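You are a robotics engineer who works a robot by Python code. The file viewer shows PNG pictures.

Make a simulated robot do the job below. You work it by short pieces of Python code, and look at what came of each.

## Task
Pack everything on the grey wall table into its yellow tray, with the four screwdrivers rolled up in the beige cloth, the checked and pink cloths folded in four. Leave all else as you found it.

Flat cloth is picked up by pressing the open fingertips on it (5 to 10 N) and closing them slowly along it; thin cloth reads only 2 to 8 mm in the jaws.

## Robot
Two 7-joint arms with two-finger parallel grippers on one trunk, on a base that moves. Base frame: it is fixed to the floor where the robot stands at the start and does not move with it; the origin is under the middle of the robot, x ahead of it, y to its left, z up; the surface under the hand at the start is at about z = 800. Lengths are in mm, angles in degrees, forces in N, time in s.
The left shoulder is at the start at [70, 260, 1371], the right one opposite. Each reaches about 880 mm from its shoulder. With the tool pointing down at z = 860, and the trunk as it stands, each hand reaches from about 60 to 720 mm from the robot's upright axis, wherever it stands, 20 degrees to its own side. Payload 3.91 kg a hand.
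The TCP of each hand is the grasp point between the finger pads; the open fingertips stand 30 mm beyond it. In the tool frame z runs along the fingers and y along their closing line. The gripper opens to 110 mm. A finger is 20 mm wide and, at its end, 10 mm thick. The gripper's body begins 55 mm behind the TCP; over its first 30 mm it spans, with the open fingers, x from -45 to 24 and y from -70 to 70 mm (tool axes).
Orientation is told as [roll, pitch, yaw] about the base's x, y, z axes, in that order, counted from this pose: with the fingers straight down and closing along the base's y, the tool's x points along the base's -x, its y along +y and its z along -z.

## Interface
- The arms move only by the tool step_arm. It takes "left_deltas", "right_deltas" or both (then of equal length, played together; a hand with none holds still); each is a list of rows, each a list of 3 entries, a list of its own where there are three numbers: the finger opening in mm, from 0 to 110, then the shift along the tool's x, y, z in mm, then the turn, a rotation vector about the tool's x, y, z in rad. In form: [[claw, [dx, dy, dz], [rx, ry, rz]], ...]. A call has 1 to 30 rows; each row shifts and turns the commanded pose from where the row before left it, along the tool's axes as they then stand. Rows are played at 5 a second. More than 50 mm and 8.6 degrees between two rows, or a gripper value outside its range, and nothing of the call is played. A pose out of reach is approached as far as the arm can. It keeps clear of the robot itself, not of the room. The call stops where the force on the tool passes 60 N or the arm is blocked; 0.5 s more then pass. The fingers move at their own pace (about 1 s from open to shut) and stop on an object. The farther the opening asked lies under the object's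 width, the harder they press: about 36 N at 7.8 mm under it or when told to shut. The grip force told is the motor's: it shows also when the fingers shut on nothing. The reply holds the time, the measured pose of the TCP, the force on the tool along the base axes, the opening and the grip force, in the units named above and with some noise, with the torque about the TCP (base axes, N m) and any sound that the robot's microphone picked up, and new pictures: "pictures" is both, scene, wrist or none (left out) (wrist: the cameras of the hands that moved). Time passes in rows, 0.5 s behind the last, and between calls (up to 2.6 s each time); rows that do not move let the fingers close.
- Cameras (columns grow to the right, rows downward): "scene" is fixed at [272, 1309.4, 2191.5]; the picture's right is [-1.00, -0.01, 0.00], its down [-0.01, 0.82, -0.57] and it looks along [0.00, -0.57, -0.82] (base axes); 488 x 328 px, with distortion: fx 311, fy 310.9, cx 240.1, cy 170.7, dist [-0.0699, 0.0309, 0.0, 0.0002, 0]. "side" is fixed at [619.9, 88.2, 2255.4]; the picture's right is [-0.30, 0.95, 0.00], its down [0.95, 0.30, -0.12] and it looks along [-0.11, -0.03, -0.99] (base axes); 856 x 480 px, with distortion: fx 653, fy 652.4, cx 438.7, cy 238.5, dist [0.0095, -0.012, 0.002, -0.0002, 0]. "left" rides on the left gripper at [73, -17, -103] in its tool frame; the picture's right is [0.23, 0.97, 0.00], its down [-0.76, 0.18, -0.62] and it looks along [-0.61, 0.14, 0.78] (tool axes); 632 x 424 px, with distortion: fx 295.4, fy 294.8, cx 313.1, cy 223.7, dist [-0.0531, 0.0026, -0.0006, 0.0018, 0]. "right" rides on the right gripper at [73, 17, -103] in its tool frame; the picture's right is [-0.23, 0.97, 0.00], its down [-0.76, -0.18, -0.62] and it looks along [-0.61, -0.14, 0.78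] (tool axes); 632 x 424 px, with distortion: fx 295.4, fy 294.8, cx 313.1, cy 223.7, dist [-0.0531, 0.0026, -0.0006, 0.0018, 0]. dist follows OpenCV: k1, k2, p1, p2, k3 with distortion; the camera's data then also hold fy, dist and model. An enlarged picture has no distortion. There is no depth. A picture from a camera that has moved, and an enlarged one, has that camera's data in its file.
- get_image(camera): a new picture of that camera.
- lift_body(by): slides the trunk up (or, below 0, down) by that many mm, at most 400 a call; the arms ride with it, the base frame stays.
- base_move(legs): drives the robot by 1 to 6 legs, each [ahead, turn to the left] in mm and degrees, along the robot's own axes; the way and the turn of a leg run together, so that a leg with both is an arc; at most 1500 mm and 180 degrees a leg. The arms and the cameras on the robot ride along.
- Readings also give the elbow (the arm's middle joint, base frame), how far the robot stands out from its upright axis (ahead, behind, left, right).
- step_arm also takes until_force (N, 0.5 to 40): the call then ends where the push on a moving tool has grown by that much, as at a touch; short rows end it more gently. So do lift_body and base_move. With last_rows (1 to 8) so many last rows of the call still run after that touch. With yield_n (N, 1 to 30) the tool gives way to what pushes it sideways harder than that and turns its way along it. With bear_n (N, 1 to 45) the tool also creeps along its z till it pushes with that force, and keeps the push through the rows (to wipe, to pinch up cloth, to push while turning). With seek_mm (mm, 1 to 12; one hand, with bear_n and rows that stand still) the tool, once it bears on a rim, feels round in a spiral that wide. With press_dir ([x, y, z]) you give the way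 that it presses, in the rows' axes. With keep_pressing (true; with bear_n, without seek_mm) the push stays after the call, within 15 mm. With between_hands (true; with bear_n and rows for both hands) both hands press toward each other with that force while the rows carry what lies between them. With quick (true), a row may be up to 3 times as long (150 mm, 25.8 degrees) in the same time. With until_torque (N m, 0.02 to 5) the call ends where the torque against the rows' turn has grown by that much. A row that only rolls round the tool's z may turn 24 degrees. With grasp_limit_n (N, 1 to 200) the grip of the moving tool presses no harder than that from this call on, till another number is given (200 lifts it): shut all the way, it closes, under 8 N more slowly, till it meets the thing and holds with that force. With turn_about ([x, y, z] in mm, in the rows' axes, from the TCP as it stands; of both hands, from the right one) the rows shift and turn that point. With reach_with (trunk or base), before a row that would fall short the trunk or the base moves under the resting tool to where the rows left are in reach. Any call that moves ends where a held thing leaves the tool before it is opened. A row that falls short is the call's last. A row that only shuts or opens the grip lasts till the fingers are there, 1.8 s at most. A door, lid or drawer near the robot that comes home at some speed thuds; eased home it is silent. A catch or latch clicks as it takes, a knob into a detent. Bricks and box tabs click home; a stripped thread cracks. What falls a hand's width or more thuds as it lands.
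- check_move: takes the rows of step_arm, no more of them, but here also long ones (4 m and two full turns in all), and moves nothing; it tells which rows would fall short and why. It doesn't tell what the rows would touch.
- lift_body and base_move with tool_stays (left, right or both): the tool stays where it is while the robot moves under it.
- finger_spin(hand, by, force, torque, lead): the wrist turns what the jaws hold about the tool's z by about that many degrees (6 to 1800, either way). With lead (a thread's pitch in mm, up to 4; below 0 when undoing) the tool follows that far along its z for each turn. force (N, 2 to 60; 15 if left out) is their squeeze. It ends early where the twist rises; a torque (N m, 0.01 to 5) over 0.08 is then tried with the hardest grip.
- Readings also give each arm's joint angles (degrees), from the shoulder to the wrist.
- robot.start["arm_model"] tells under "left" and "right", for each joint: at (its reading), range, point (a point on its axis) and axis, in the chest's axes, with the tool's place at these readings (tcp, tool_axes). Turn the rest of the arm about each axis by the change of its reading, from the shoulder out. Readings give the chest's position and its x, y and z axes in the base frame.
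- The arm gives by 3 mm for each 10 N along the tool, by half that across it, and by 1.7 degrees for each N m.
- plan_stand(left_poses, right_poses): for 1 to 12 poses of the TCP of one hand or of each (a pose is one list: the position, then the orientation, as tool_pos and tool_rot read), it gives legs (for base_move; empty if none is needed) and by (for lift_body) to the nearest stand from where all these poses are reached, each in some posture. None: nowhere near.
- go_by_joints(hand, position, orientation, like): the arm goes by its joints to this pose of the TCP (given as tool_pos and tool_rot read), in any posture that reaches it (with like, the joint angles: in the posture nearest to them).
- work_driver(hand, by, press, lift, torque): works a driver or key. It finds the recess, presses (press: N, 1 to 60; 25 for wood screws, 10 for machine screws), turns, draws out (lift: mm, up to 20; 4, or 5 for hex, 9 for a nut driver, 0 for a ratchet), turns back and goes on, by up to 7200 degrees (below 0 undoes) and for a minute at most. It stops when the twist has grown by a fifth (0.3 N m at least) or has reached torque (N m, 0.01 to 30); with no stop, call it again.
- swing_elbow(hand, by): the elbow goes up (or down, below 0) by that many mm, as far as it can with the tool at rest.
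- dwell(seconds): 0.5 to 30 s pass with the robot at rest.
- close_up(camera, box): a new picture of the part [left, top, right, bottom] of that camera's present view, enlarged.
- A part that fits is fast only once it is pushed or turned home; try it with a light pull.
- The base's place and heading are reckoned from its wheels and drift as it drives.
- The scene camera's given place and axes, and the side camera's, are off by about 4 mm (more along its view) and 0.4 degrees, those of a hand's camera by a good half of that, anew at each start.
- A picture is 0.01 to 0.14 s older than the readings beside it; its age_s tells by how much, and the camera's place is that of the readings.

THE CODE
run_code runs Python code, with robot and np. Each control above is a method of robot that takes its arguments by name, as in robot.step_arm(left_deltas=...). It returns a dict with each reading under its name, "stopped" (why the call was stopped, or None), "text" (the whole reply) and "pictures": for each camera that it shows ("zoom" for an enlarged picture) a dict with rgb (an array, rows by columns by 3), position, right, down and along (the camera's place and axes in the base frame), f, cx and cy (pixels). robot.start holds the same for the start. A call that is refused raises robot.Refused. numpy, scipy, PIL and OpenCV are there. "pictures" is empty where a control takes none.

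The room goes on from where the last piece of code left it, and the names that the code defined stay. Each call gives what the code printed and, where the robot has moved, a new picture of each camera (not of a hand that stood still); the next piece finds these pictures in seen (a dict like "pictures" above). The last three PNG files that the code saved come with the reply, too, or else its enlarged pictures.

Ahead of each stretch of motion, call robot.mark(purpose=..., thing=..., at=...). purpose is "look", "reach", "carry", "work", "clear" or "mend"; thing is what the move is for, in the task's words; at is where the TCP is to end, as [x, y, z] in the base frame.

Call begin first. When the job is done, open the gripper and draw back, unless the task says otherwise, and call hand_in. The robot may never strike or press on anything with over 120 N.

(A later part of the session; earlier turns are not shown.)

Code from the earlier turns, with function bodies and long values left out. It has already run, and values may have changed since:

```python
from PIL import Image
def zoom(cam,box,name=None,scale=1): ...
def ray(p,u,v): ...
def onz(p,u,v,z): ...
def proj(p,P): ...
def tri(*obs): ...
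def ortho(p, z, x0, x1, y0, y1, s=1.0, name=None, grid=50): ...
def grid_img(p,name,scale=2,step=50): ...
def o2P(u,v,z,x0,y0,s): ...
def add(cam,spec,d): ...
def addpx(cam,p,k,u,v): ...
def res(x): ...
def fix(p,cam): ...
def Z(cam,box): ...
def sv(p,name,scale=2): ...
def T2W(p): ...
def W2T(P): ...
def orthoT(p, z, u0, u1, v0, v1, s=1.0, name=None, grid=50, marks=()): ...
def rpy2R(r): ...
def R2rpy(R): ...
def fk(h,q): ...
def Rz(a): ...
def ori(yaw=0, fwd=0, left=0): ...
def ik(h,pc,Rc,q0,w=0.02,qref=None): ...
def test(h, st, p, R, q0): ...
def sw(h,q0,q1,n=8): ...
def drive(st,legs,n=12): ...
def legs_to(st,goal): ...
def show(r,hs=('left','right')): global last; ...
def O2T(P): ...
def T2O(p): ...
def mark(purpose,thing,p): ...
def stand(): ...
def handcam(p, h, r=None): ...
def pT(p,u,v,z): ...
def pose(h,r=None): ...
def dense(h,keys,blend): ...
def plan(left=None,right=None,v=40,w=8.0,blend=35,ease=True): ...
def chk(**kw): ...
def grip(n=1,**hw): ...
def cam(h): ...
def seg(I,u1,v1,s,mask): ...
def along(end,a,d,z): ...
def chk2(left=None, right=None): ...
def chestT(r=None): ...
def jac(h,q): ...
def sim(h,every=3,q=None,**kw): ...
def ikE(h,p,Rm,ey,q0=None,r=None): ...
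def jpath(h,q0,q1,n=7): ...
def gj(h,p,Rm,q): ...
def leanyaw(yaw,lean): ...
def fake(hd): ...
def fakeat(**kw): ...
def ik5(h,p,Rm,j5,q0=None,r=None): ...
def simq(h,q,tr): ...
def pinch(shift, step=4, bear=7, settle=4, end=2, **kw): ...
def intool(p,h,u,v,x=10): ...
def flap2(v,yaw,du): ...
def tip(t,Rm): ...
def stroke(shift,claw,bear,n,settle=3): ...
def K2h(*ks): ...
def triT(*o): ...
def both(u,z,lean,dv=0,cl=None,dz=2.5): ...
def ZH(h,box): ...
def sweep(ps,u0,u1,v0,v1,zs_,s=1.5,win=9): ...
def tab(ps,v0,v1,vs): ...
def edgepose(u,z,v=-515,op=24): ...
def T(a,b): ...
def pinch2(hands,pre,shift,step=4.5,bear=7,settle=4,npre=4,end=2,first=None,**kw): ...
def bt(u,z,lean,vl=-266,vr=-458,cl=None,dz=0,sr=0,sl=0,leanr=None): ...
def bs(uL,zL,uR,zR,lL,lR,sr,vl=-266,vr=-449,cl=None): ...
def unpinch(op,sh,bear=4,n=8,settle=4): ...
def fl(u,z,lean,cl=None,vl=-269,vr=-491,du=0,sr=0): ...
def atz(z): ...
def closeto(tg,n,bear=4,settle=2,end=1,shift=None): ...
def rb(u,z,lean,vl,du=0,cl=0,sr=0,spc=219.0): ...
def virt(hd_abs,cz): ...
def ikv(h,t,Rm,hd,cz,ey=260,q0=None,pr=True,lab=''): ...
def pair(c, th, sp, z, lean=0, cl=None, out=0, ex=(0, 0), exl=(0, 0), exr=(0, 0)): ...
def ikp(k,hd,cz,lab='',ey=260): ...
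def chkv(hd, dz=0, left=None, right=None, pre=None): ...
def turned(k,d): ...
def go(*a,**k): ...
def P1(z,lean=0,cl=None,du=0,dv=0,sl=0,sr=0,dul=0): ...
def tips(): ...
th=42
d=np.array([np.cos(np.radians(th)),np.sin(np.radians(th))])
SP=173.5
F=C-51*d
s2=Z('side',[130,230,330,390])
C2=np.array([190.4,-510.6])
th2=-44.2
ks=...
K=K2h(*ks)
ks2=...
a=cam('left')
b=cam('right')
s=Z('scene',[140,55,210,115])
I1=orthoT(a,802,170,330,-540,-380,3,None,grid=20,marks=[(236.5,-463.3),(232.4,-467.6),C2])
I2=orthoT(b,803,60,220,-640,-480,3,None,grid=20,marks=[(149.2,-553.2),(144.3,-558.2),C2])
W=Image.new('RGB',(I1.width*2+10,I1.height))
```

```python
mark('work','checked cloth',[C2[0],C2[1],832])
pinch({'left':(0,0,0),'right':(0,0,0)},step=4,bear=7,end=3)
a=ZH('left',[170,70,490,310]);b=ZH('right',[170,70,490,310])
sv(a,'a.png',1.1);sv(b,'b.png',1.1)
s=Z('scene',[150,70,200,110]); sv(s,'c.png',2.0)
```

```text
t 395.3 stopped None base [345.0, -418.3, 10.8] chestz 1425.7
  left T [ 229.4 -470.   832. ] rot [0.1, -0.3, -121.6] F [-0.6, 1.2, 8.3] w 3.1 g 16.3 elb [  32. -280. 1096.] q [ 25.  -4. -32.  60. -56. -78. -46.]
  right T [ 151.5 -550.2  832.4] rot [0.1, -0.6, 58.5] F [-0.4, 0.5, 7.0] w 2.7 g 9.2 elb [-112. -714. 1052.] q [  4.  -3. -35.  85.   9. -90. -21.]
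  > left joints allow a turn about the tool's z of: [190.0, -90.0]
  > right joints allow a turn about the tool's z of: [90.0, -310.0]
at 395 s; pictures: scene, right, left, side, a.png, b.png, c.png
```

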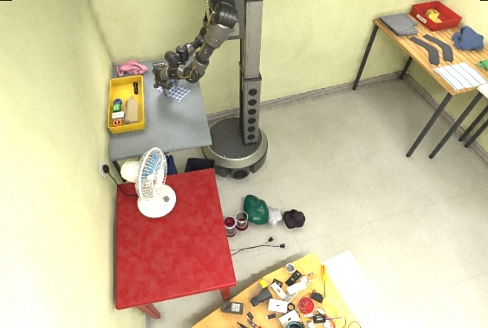

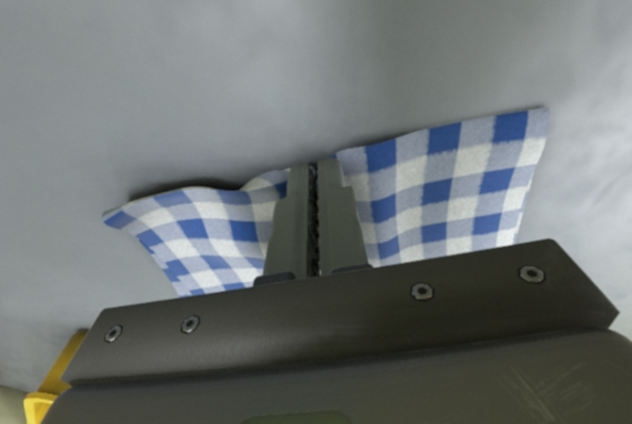

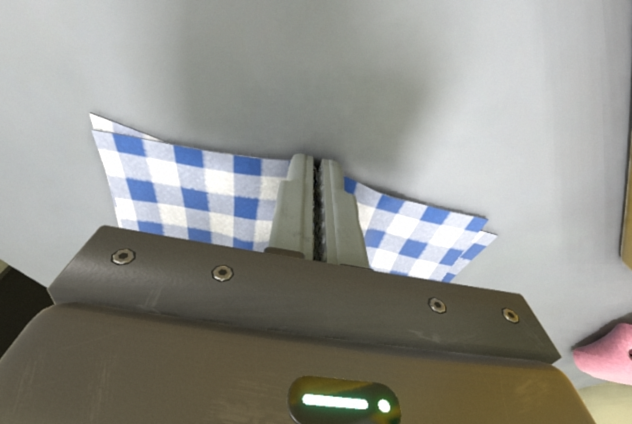

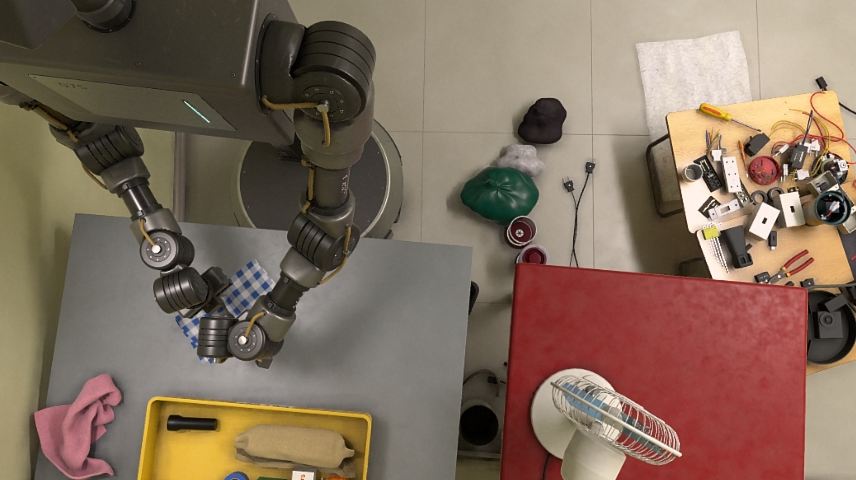

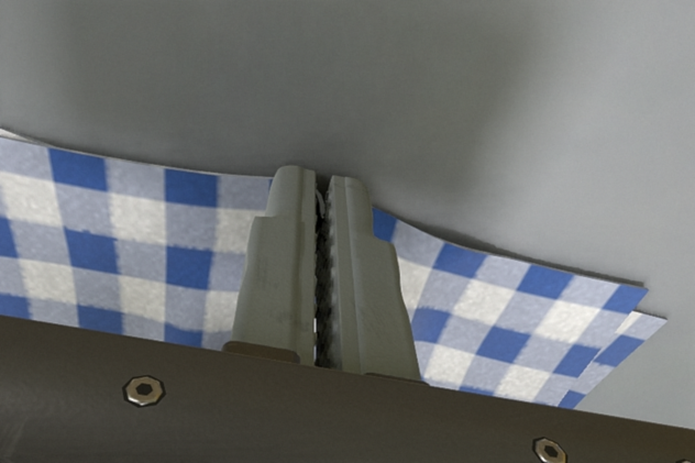

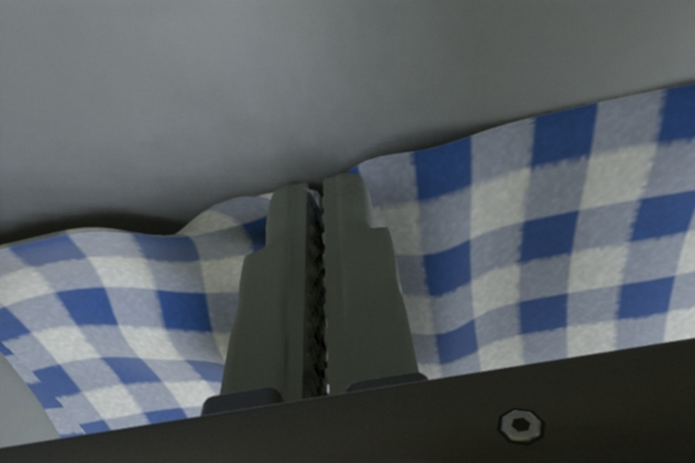

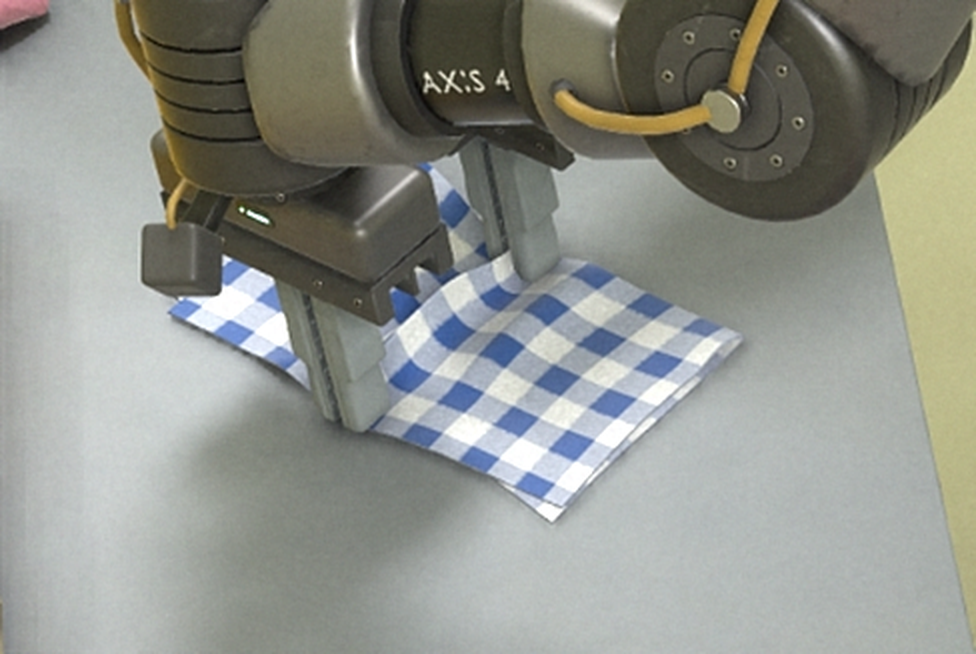

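```python
tl,tr_=tips();print(tl,tr_,np.linalg.norm(tl-tr_))
C2=((tl+tr_)/2)[:2];SP2=112.0
ks=[pair(C2,th2,SP2,812,0,0),pair(C2+[4,0],th2,SP2,840,0,0,ex=(5,0))]
go(**K2h(*ks),v=[4,10],tail=[0,0])
a=ZH('left',[170,70,490,310]);b=ZH('right',[170,70,490,310])
sv(a,'a.png',1.1);sv(b,'b.png',1.1)
s=Z('scene',[150,70,200,110]); sv(s,'c.png',2.0)
```

```text
[ 229.36610719 -470.11514238  802.00045692] [ 151.70083461 -549.95627969  802.40169061] 111.38519992356053
t 397.2 stopped None base [345.0, -418.3, 10.8] chestz 1425.6
  left T [ 231.  -469.5  867.6] rot [3.6, 3.4, -121.2] F [0.1, 0.4, 0.3] w 3.1 g 16.5 elb [  13. -279. 1086.] q [ 22.  -4. -28.  71. -62. -85. -42.]
  right T [ 153.2 -550.7  867.3] rot [-3.5, -2.8, 58.5] F [-0.1, 0.3, -0.3] w 2.7 g 9.4 elb [-109. -737. 1051.] q [  5.   1. -42.  93.  10. -94. -16.]
  > left joints allow a turn about the tool's z of: [220.0, -190.0]
  > right joints allow a turn about the tool's z of: [140.0, -170.0]
  rows 9 err {'left': array([ 0. ,  0.4, -2.3]), 'right': array([ 0.3, -0.5, -2.6])}
at 397 s; pictures: scene, right, left, side, a.png, b.png, c.png
```

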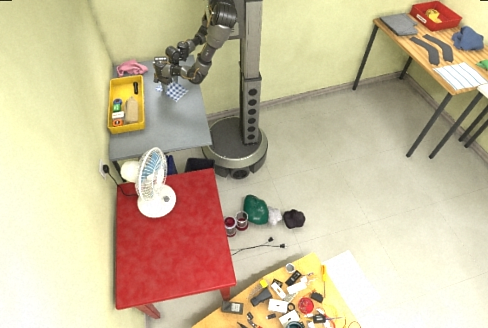

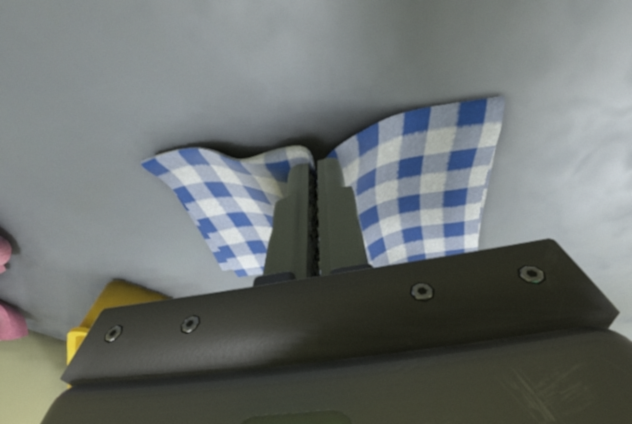

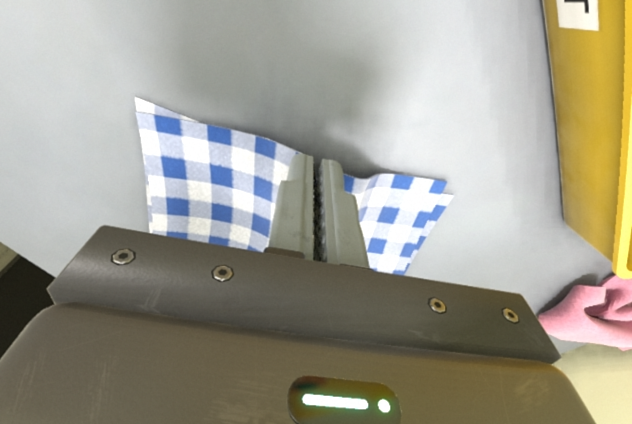

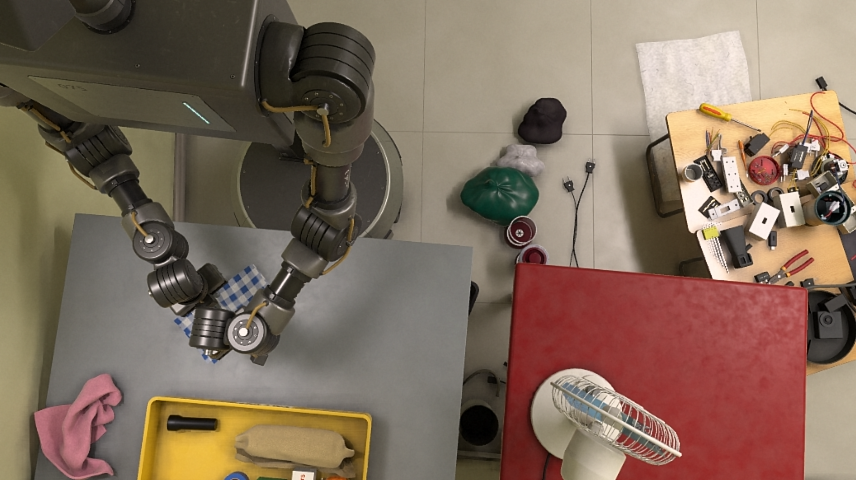

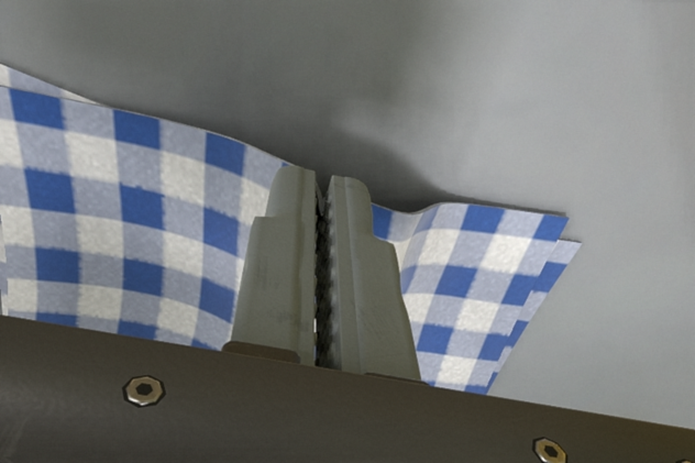

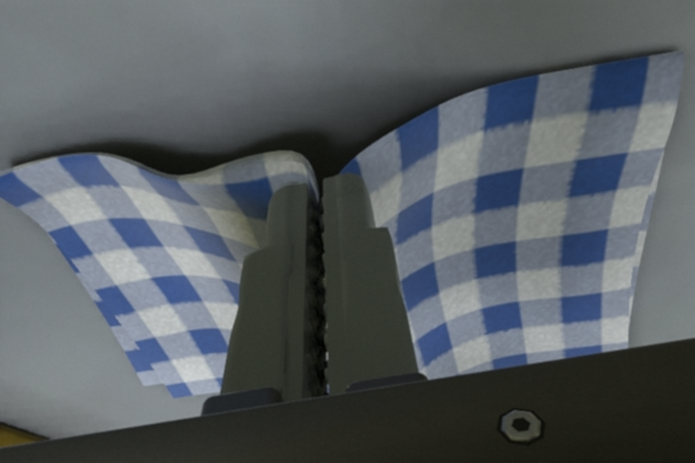

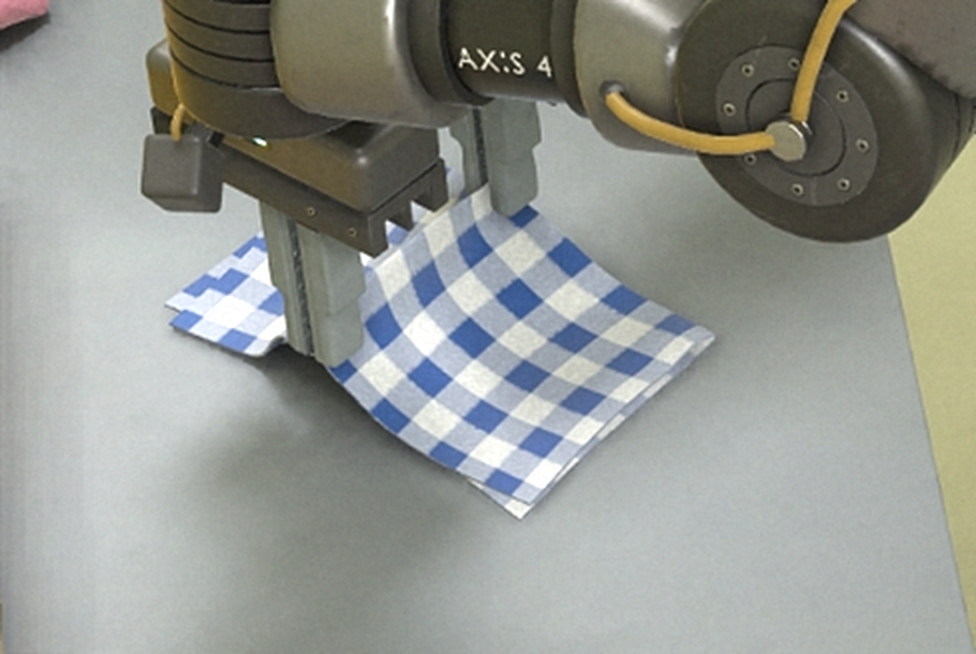

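```python
ks=[pair(C2+[18,-2],th2,SP2,880,0,0,ex=(14,0)),pair(C2+[45,-8],th2+5,SP2,928,0,0,ex=(24,0)),pair((300,-548),-12,SP2,975,30,0),pair((350,-562),0,SP2,992,34,0)]
K=K2h(*ks);chk(**K,v=[16,20,28,25],w=6)
mark('work','checked cloth',[333,-562,1017])
go(**K,v=[16,20,28,25],w=6,tail=[0,0,0])
a=ZH('left',[150,20,490,290]);b=ZH('right',[150,20,490,290])
sv(a,'a.png',1.1);sv(b,'b.png',1.1)
s=Z('scene',[120,45,180,105]); sv(s,'c.png',2.0)
```

```text
rows 14
every row is in reach
t 400.7 stopped None base [345.0, -418.3, 10.8] chestz 1425.6
  left T [ 333.1 -505.7 1017.4] rot [34.0, 0.0, -77.5] F [-0.4, 0.1, 0.4] w 3.1 g 15.4 elb [  79. -248. 1124.] q [ 34.   2. -50.  89. -34. -88.  -5.]
  right T [ 332.8 -617.8 1017. ] rot [-34.2, 0.0, 102.6] F [-0.3, 0.2, -0.3] w 2.7 g 9.0 elb [  -8. -801. 1084.] q [ 21.   9. -35. 102.  -9. -85. -46.]
  > left joints allow a turn about the tool's z of: [170.0, -150.0]
  > right joints allow a turn about the tool's z of: [180.0, -260.0]
  rows 17 err {'left': array([-0.1,  0.3,  0.5]), 'right': array([-0.4,  0.2,  0.1])}
at 401 s; pictures: scene, right, left, side, a.png, b.png, c.png
```

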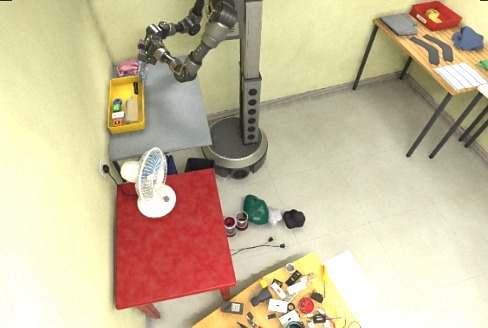

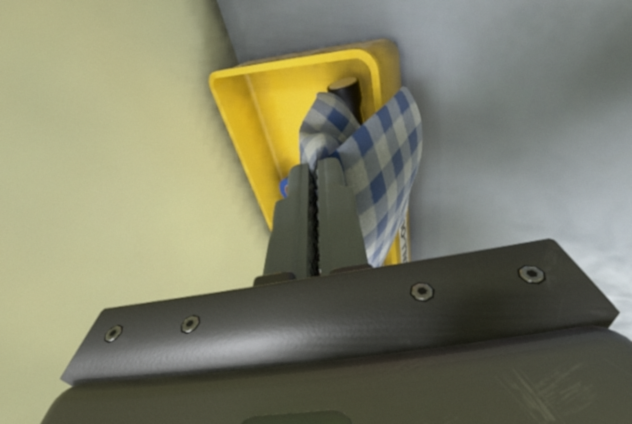

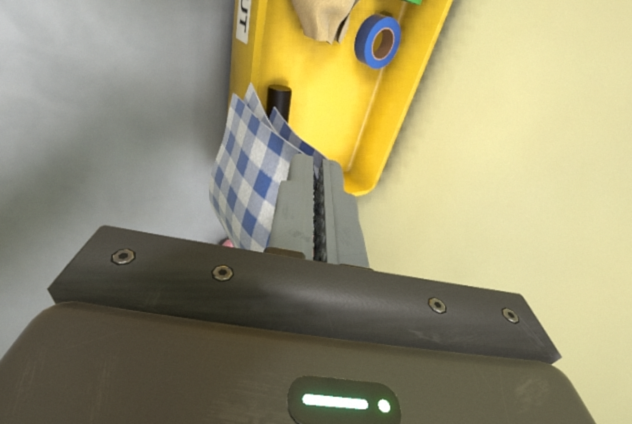

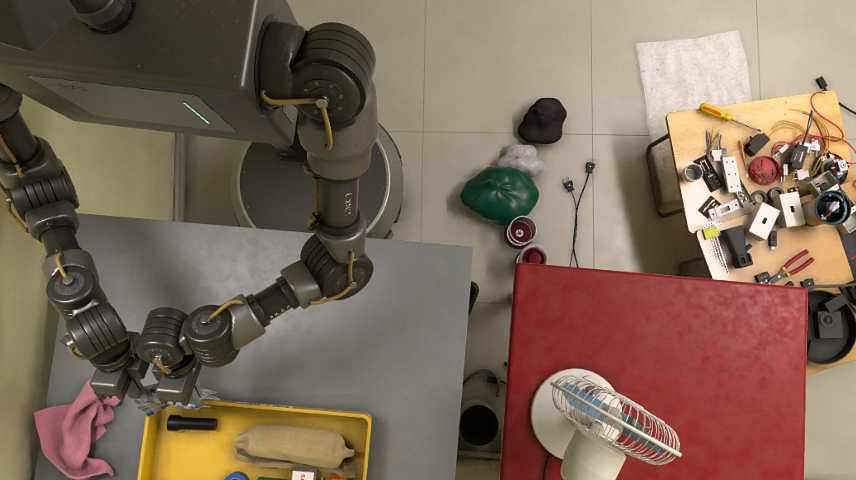

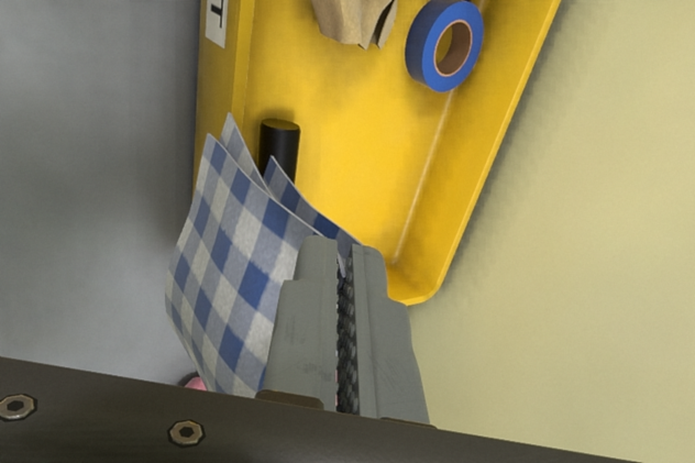

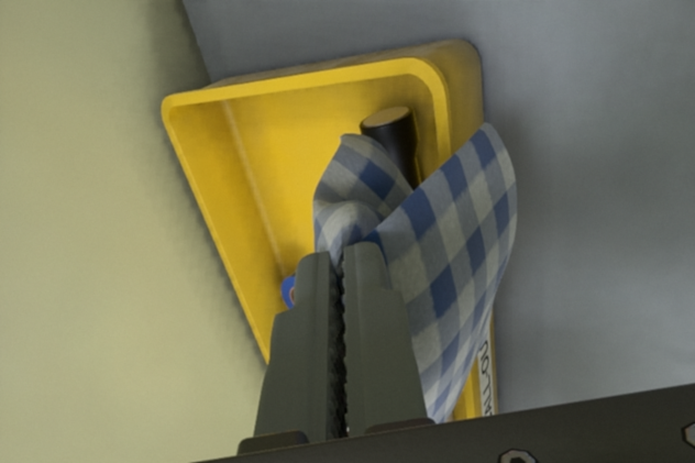

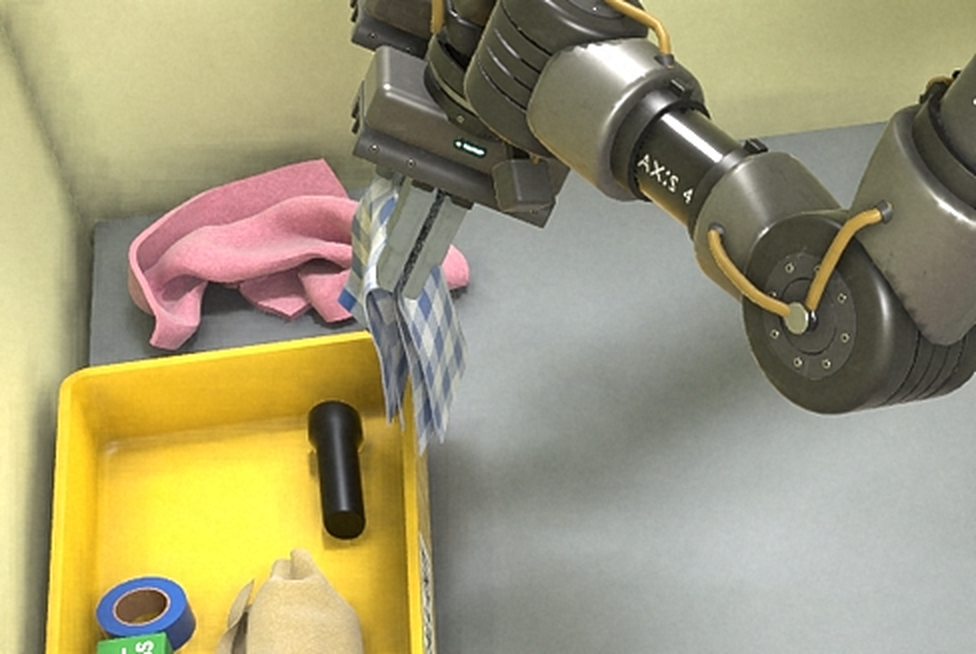

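```python
s2=Z('side',[115,365,235,435]); sv(s2,'a.png',1.5)
s=Z('scene',[135,58,160,92]); sv(s,'c.png',2.0)
print(s['rgb'].shape,s2['rgb'].shape)
```

```text
(327, 488, 3) (479, 856, 3)
at 402 s; pictures: a.png, c.png
```

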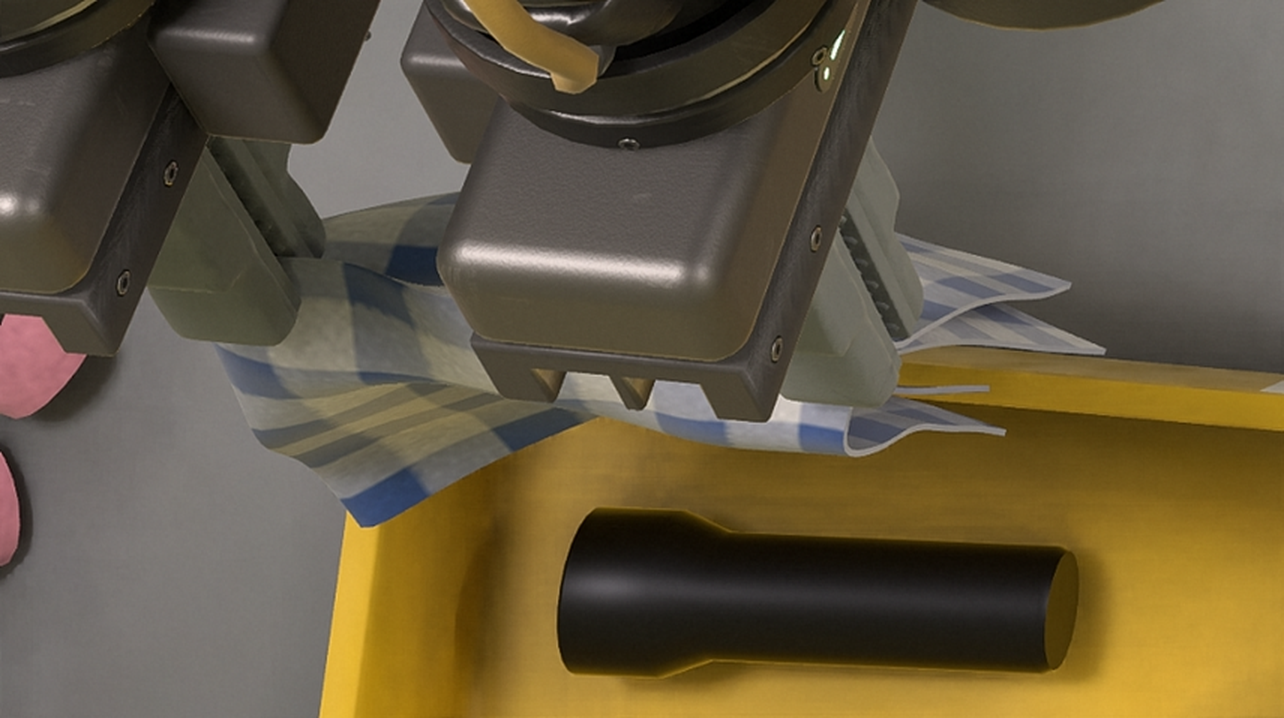

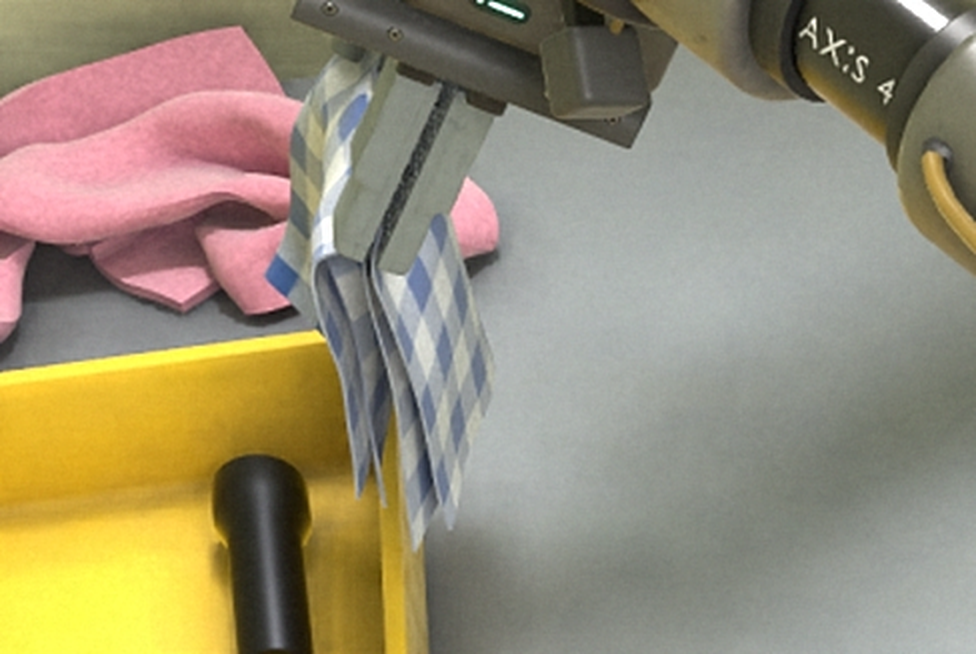

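```python
for nm,p1,p2 in (('near outer',(452,528),(1071,286)),('near inner',(416,551),(1105,351)),('far inner',(384,506),(990,389)),('far outer',(359,499),(1005,432)),('far right',(266,275),(365,526))):
    print(nm,triT((s,p1[0]/2,p1[1]/2),(s2,p2[0]/1.5,p2[1]/1.5)))
print('near right',triT((b,487/1.1,123/1.1),(a,167/1.1,310/1.1)),triT((b,343/1.1,135/1.1),(s2,365/1.5,526/1.5)))
print('near bulge',triT((b,518/1.1,200/1.1),(s,495/2,385/2)),triT((b,487/1.1,123/1.1),(s,480/2,310/2)))
print(tips())
```

```text
near outer (array([ 352.7, -504.1,  876.8]), [1.1, 1.1])
near inner (array([ 365.4, -496.2,  875.5]), [0.8, 0.8])
far inner (array([ 374.2, -516.8,  880. ]), [0.6, 0.6])
far outer (array([ 380.5, -509.6,  889.8]), [0.7, 0.7])
far right (array([ 407.9, -630.6,  897.2]), [0.8, 0.8])
near right (array([ 350.9, -617.4,  854.8]), [3.4, 3.4]) (array([ 407.8, -629.7,  897.9]), [1.0, 1.0])
near bulge (array([ 334.9, -586.8,  871.1]), [0.1, 0.1]) (array([ 341.4, -624.2,  877.5]), [4.0, 4.0])
[array([ 349.8985683 , -505.7533238 ,  992.52887282]), array([ 349.67554748, -617.79001501,  992.18758277])]
at 402 s; pictures: none, as the robot has not moved
```

```python
for p in [(600,508),(600,673),(1050,546),(1050,672),(560,590)]: print(pT(s2,p[0]/1.5,p[1]/1.5,818))
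s3=Z('side',[125,390,265,480]); orthoT(s3,804,360,560,-680,-440,3.5,'a.png',grid=20)
s4=Z('scene',[100,68,160,108]); orthoT(s4,804,360,620,-680,-440,3,'b.png',grid=20)
VC=-565
ks=[pair((440,VC),0,SP2,992,38,0),pair((505,VC),0,SP2,992,41,0)]
chk(**K2h(*ks),v=30)
ks2=[pair((505,VC),0,SP2,945,41,0),pair((574,VC),0,SP2,928,41,0),pair((530,VC),0,SP2,890,34,0),pair((460,VC),0,SP2,815,18,0)]
for dz in(-48,-100,-125): chkv(stand()[2],dz,**K2h(*ks2))
```

```text
[ 415.8 -615.4  818. ]
[ 449.1 -611.   818. ]
[ 415.5 -520.8  818. ]
[ 440.9 -517.6  818. ]
[ 433.1 -621.6  818. ]
rows 7
every row is in reach
left hand would fall short: row 2, 3, 4 (row 2: the arm is stretched; short by 13.0 mm and 0.0 degrees; the last pose is in reach with the trunk moved by -150.0 mm; with reach_with the robot looks for a place from which the rows are in reach)
every row is in reach
every row is in reach
at 402 s; pictures: scene, side, a.png, b.png
```

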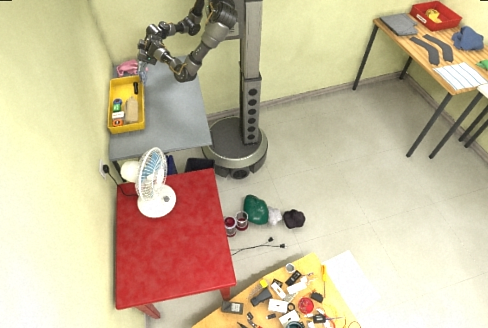

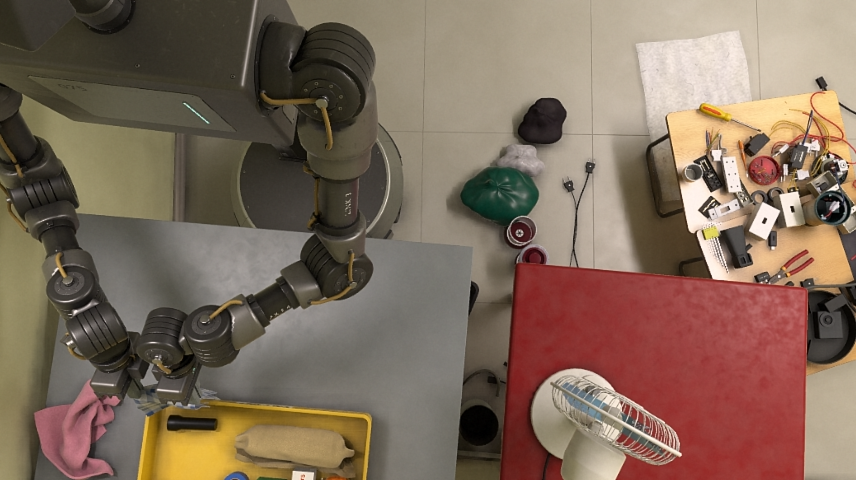

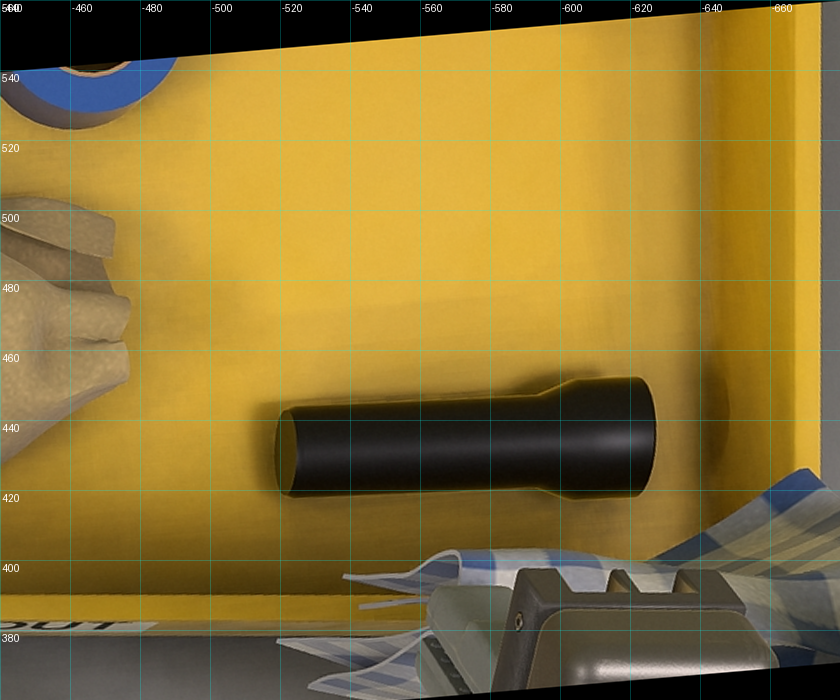

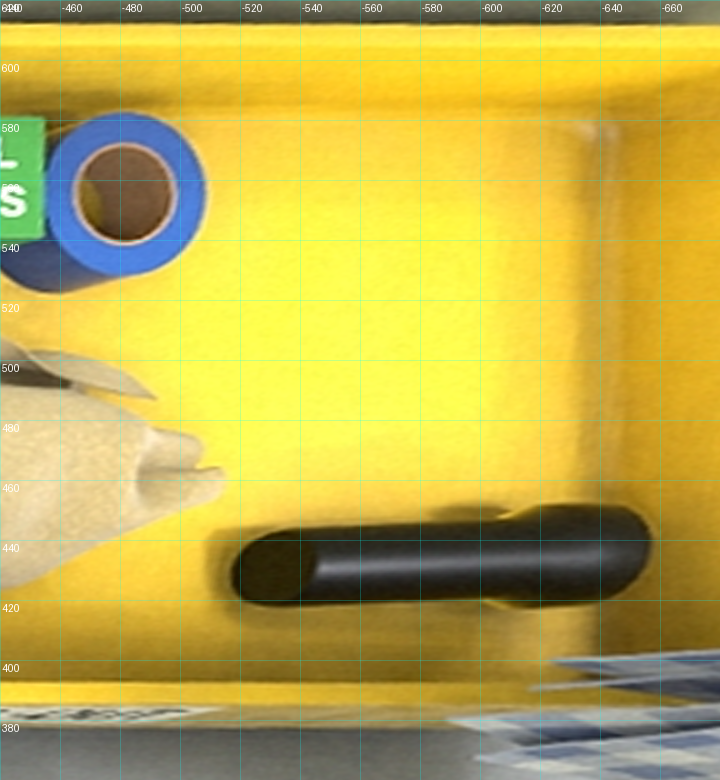

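```python
VC=-564
ks=[pair((440,VC),0,SP2,992,38,0),pair((508,VC),0,SP2,992,41,0)]
mark('carry','checked cloth',[490,VC,962])
go(**K2h(*ks),v=26,quiet=True)
robot.lift_body(by=-54)
show(robot.lift_body(by=-52,tool_stays='both'))
ks2=[pair((545,VC),0,SP2,934,41,0),pair((575,VC),0,SP2,930,41,0)]
chk(**K2h(*ks2),v=15)
a=ZH('left',[150,20,490,290]);b=ZH('right',[150,20,490,290])
sv(a,'a.png',1.1);sv(b,'b.png',1.1)
s=Z('scene',[100,60,150,105]); sv(s,'c.png',2.0)
```

```text
rows 7 err {'left': array([-0.4, -0. ,  0.3]), 'right': array([-0.6, -0. ,  0.1])}
t 406.4 stopped None base [345.0, -418.3, 10.8] chestz 1319.7
  left T [ 488.5 -507.9  960.3] rot [40.9, -0.1, -77.2] F [-0.4, 0.1, 0.3] w 3.1 g 16.1 elb [ 169. -275. 1117.] q [ 55.  -1. -56.  60. -28. -68.  -8.]
  right T [ 488.8 -620.5  960.9] rot [-41.0, -0.2, 102.8] F [-0.4, 0.5, -0.1] w 2.7 g 9.0 elb [  95. -765. 1044.] q [ 39.   3. -31.  75. -10. -71. -51.]
rows 6
every row is in reach
at 407 s; pictures: scene, right, left, side, a.png, b.png, c.png
```

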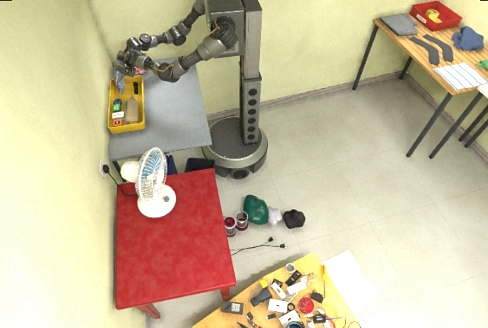

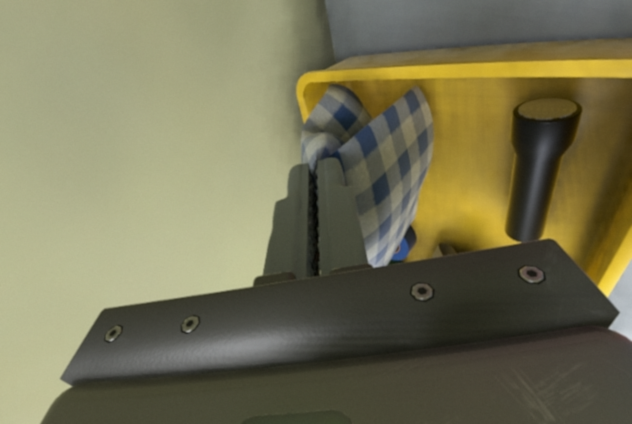

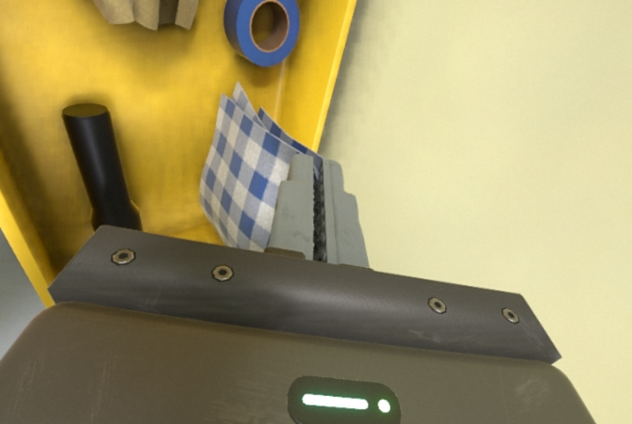

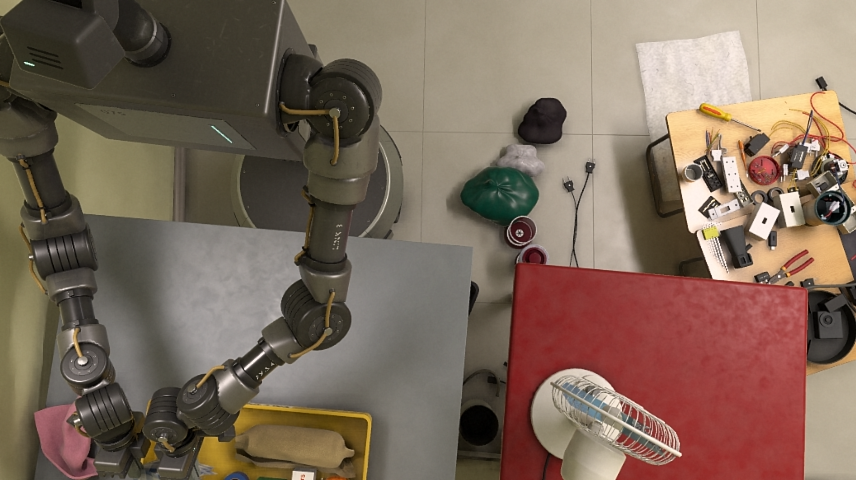

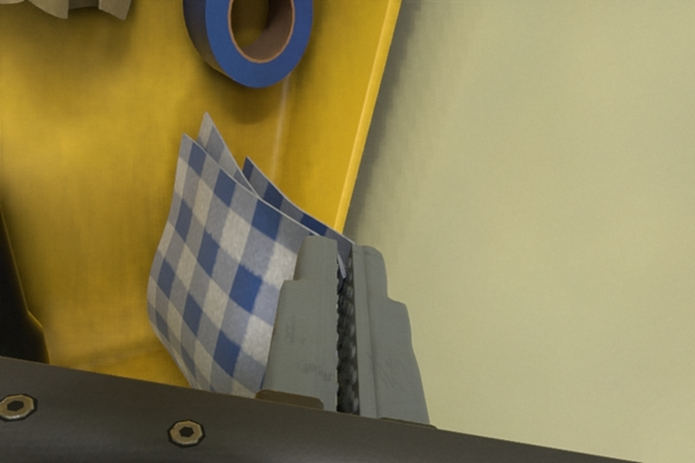

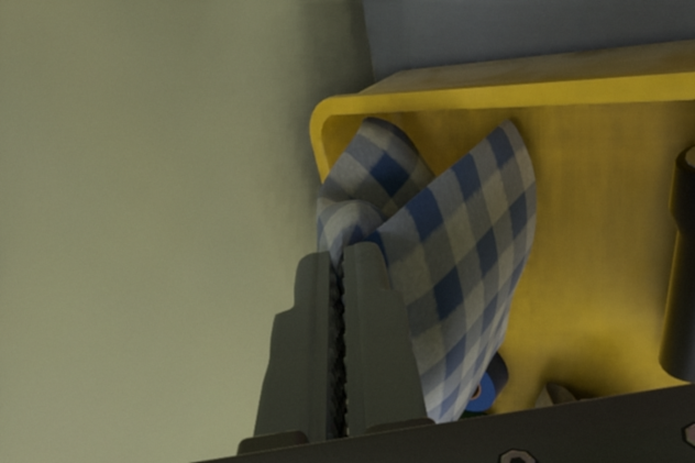

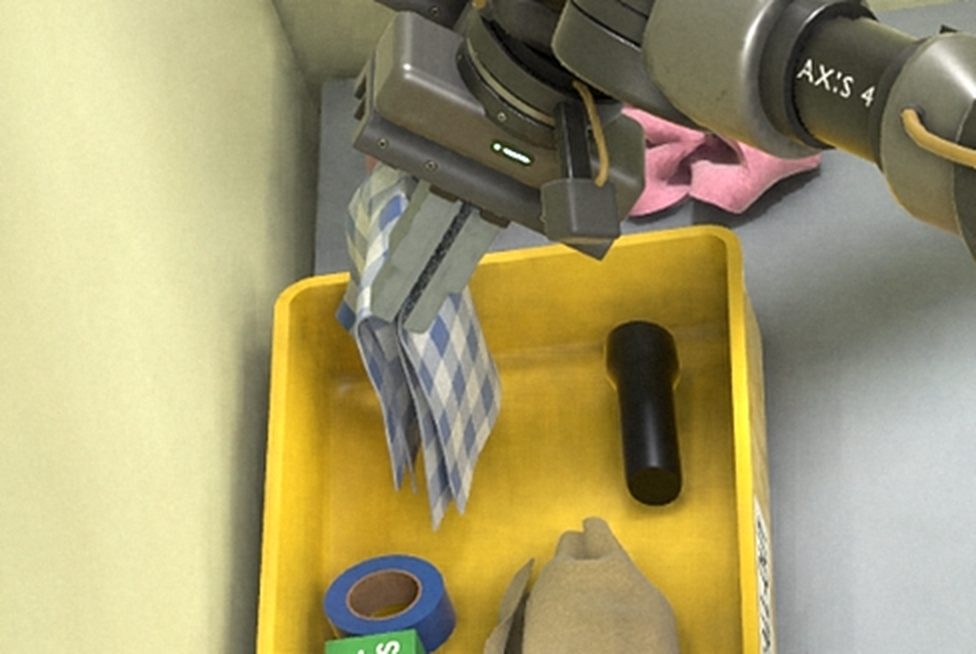

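```python
ks=[pair((565,VC),0,SP2,933,41,0),pair((561,VC),0,SP2,921,41,0),pair((536,VC),0,SP2,907,37,0),pair((500,VC),0,SP2,870,29,0),pair((468,VC),0,SP2,834,21,0)]
K=K2h(*ks);vv=[18,8,10,13,13];chk(**K,v=vv,blend=6)
mark('carry','checked cloth',[450,VC,845])
go(**K,v=vv,blend=6,tail=[0])
a=ZH('left',[150,20,490,290]);b=ZH('right',[150,20,490,290])
sv(a,'a.png',1.1);sv(b,'b.png',1.1)
s=Z('scene',[100,66,150,106]); sv(s,'c.png',2.0)
```

```text
rows 16
every row is in reach
t 410.6 stopped None base [345.0, -418.3, 10.8] chestz 1320.2
  left T [ 457.2 -508.2  861.6] rot [21.2, 0.0, -77.5] F [-0.1, 0.6, 0.4] w 3.1 g 16.2 elb [ 162. -331. 1128.] q [ 55. -10. -46.  32. -35. -59. -14.]
  right T [ 456.3 -619.6  861.7] rot [-21.0, 0.2, 102.7] F [-0.1, 0.2, 0.0] w 2.7 g 9.1 elb [ 101. -730. 1050.] q [ 40.  -3. -22.  56. -18. -74. -52.]
  > left joints allow a turn about the tool's z of: [170.0, -110.0]
  > right joints allow a turn about the tool's z of: [110.0, -240.0]
  rows 17 err {'left': array([-0. , -0.2, -0.4]), 'right': array([-0.9,  0.4, -0.3])}
at 411 s; pictures: scene, right, left, side, a.png, b.png, c.png
```

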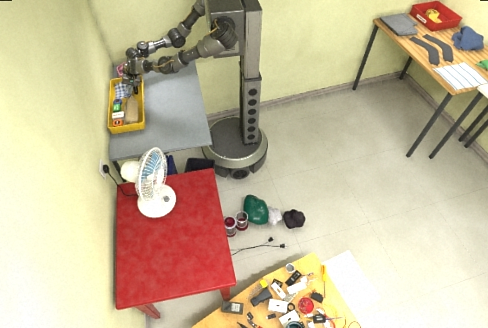

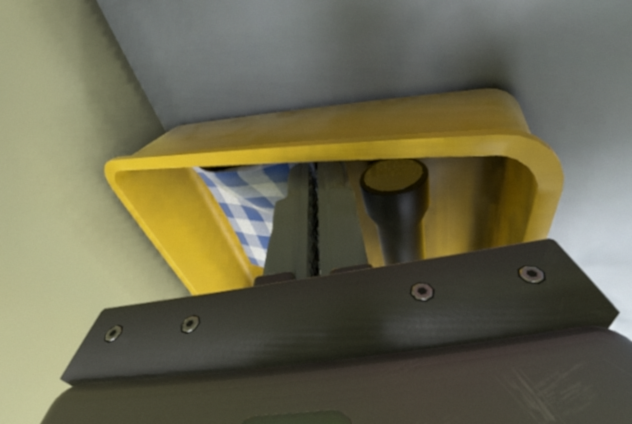

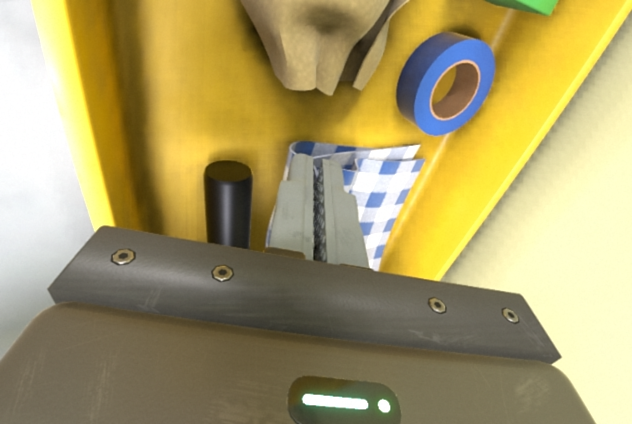

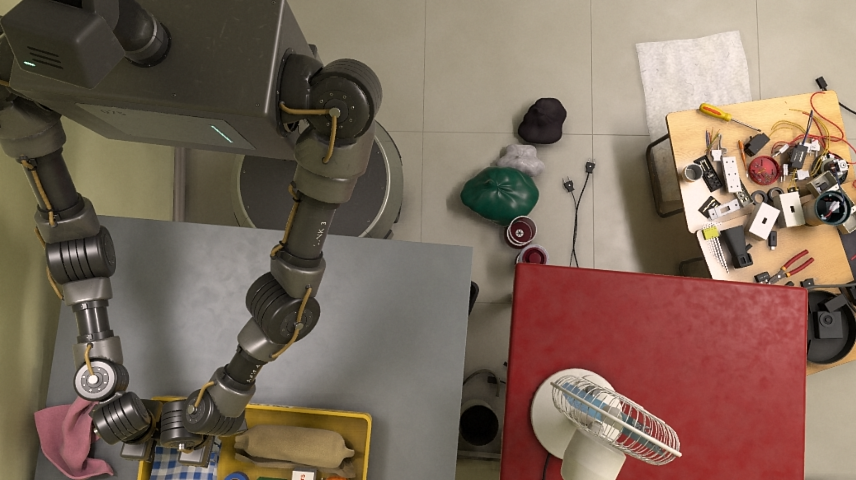

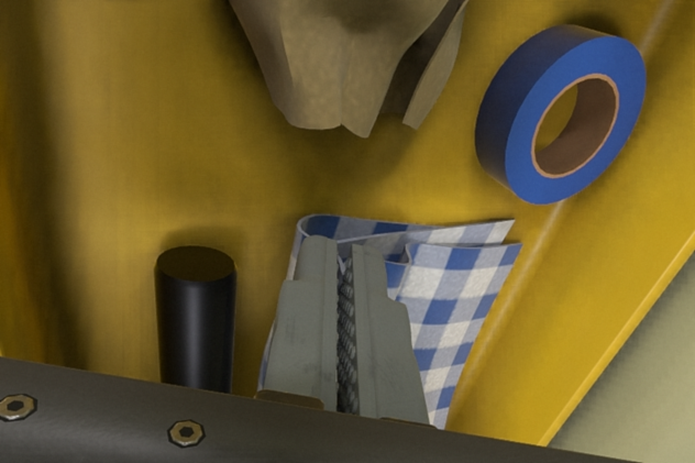

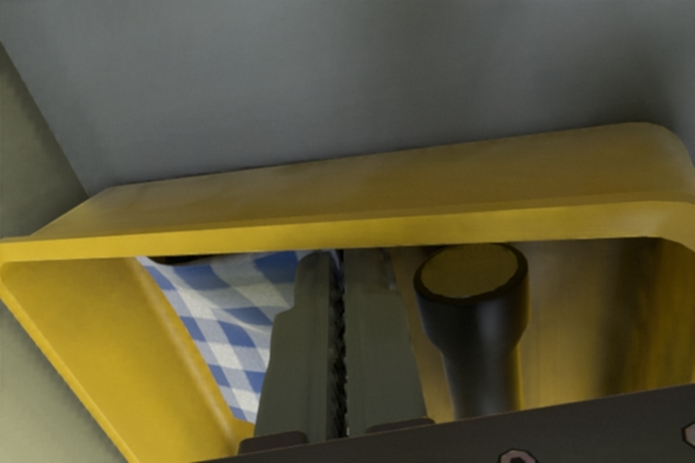

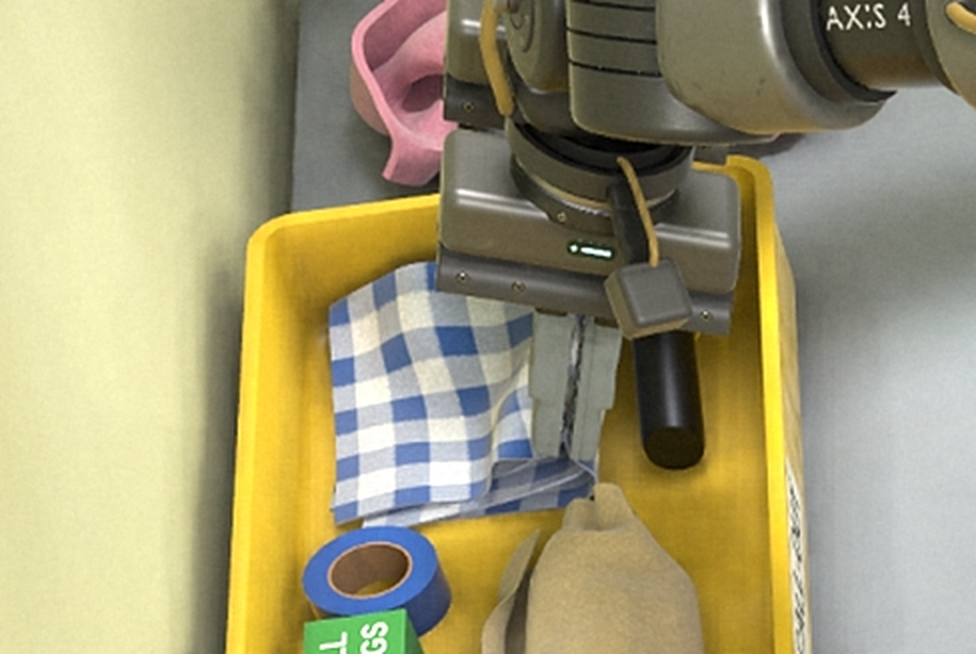

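```python
a=ZH('left',[270,120,440,235]); sv(a,'a.png',1.8)
s=Z('scene',[110,78,138,104]); sv(s,'b.png',2.2)
s2=Z('side',[135,425,245,480]); sv(s2,'c.png',1.3)
```

```text
at 411 s; pictures: a.png, b.png, c.png
```

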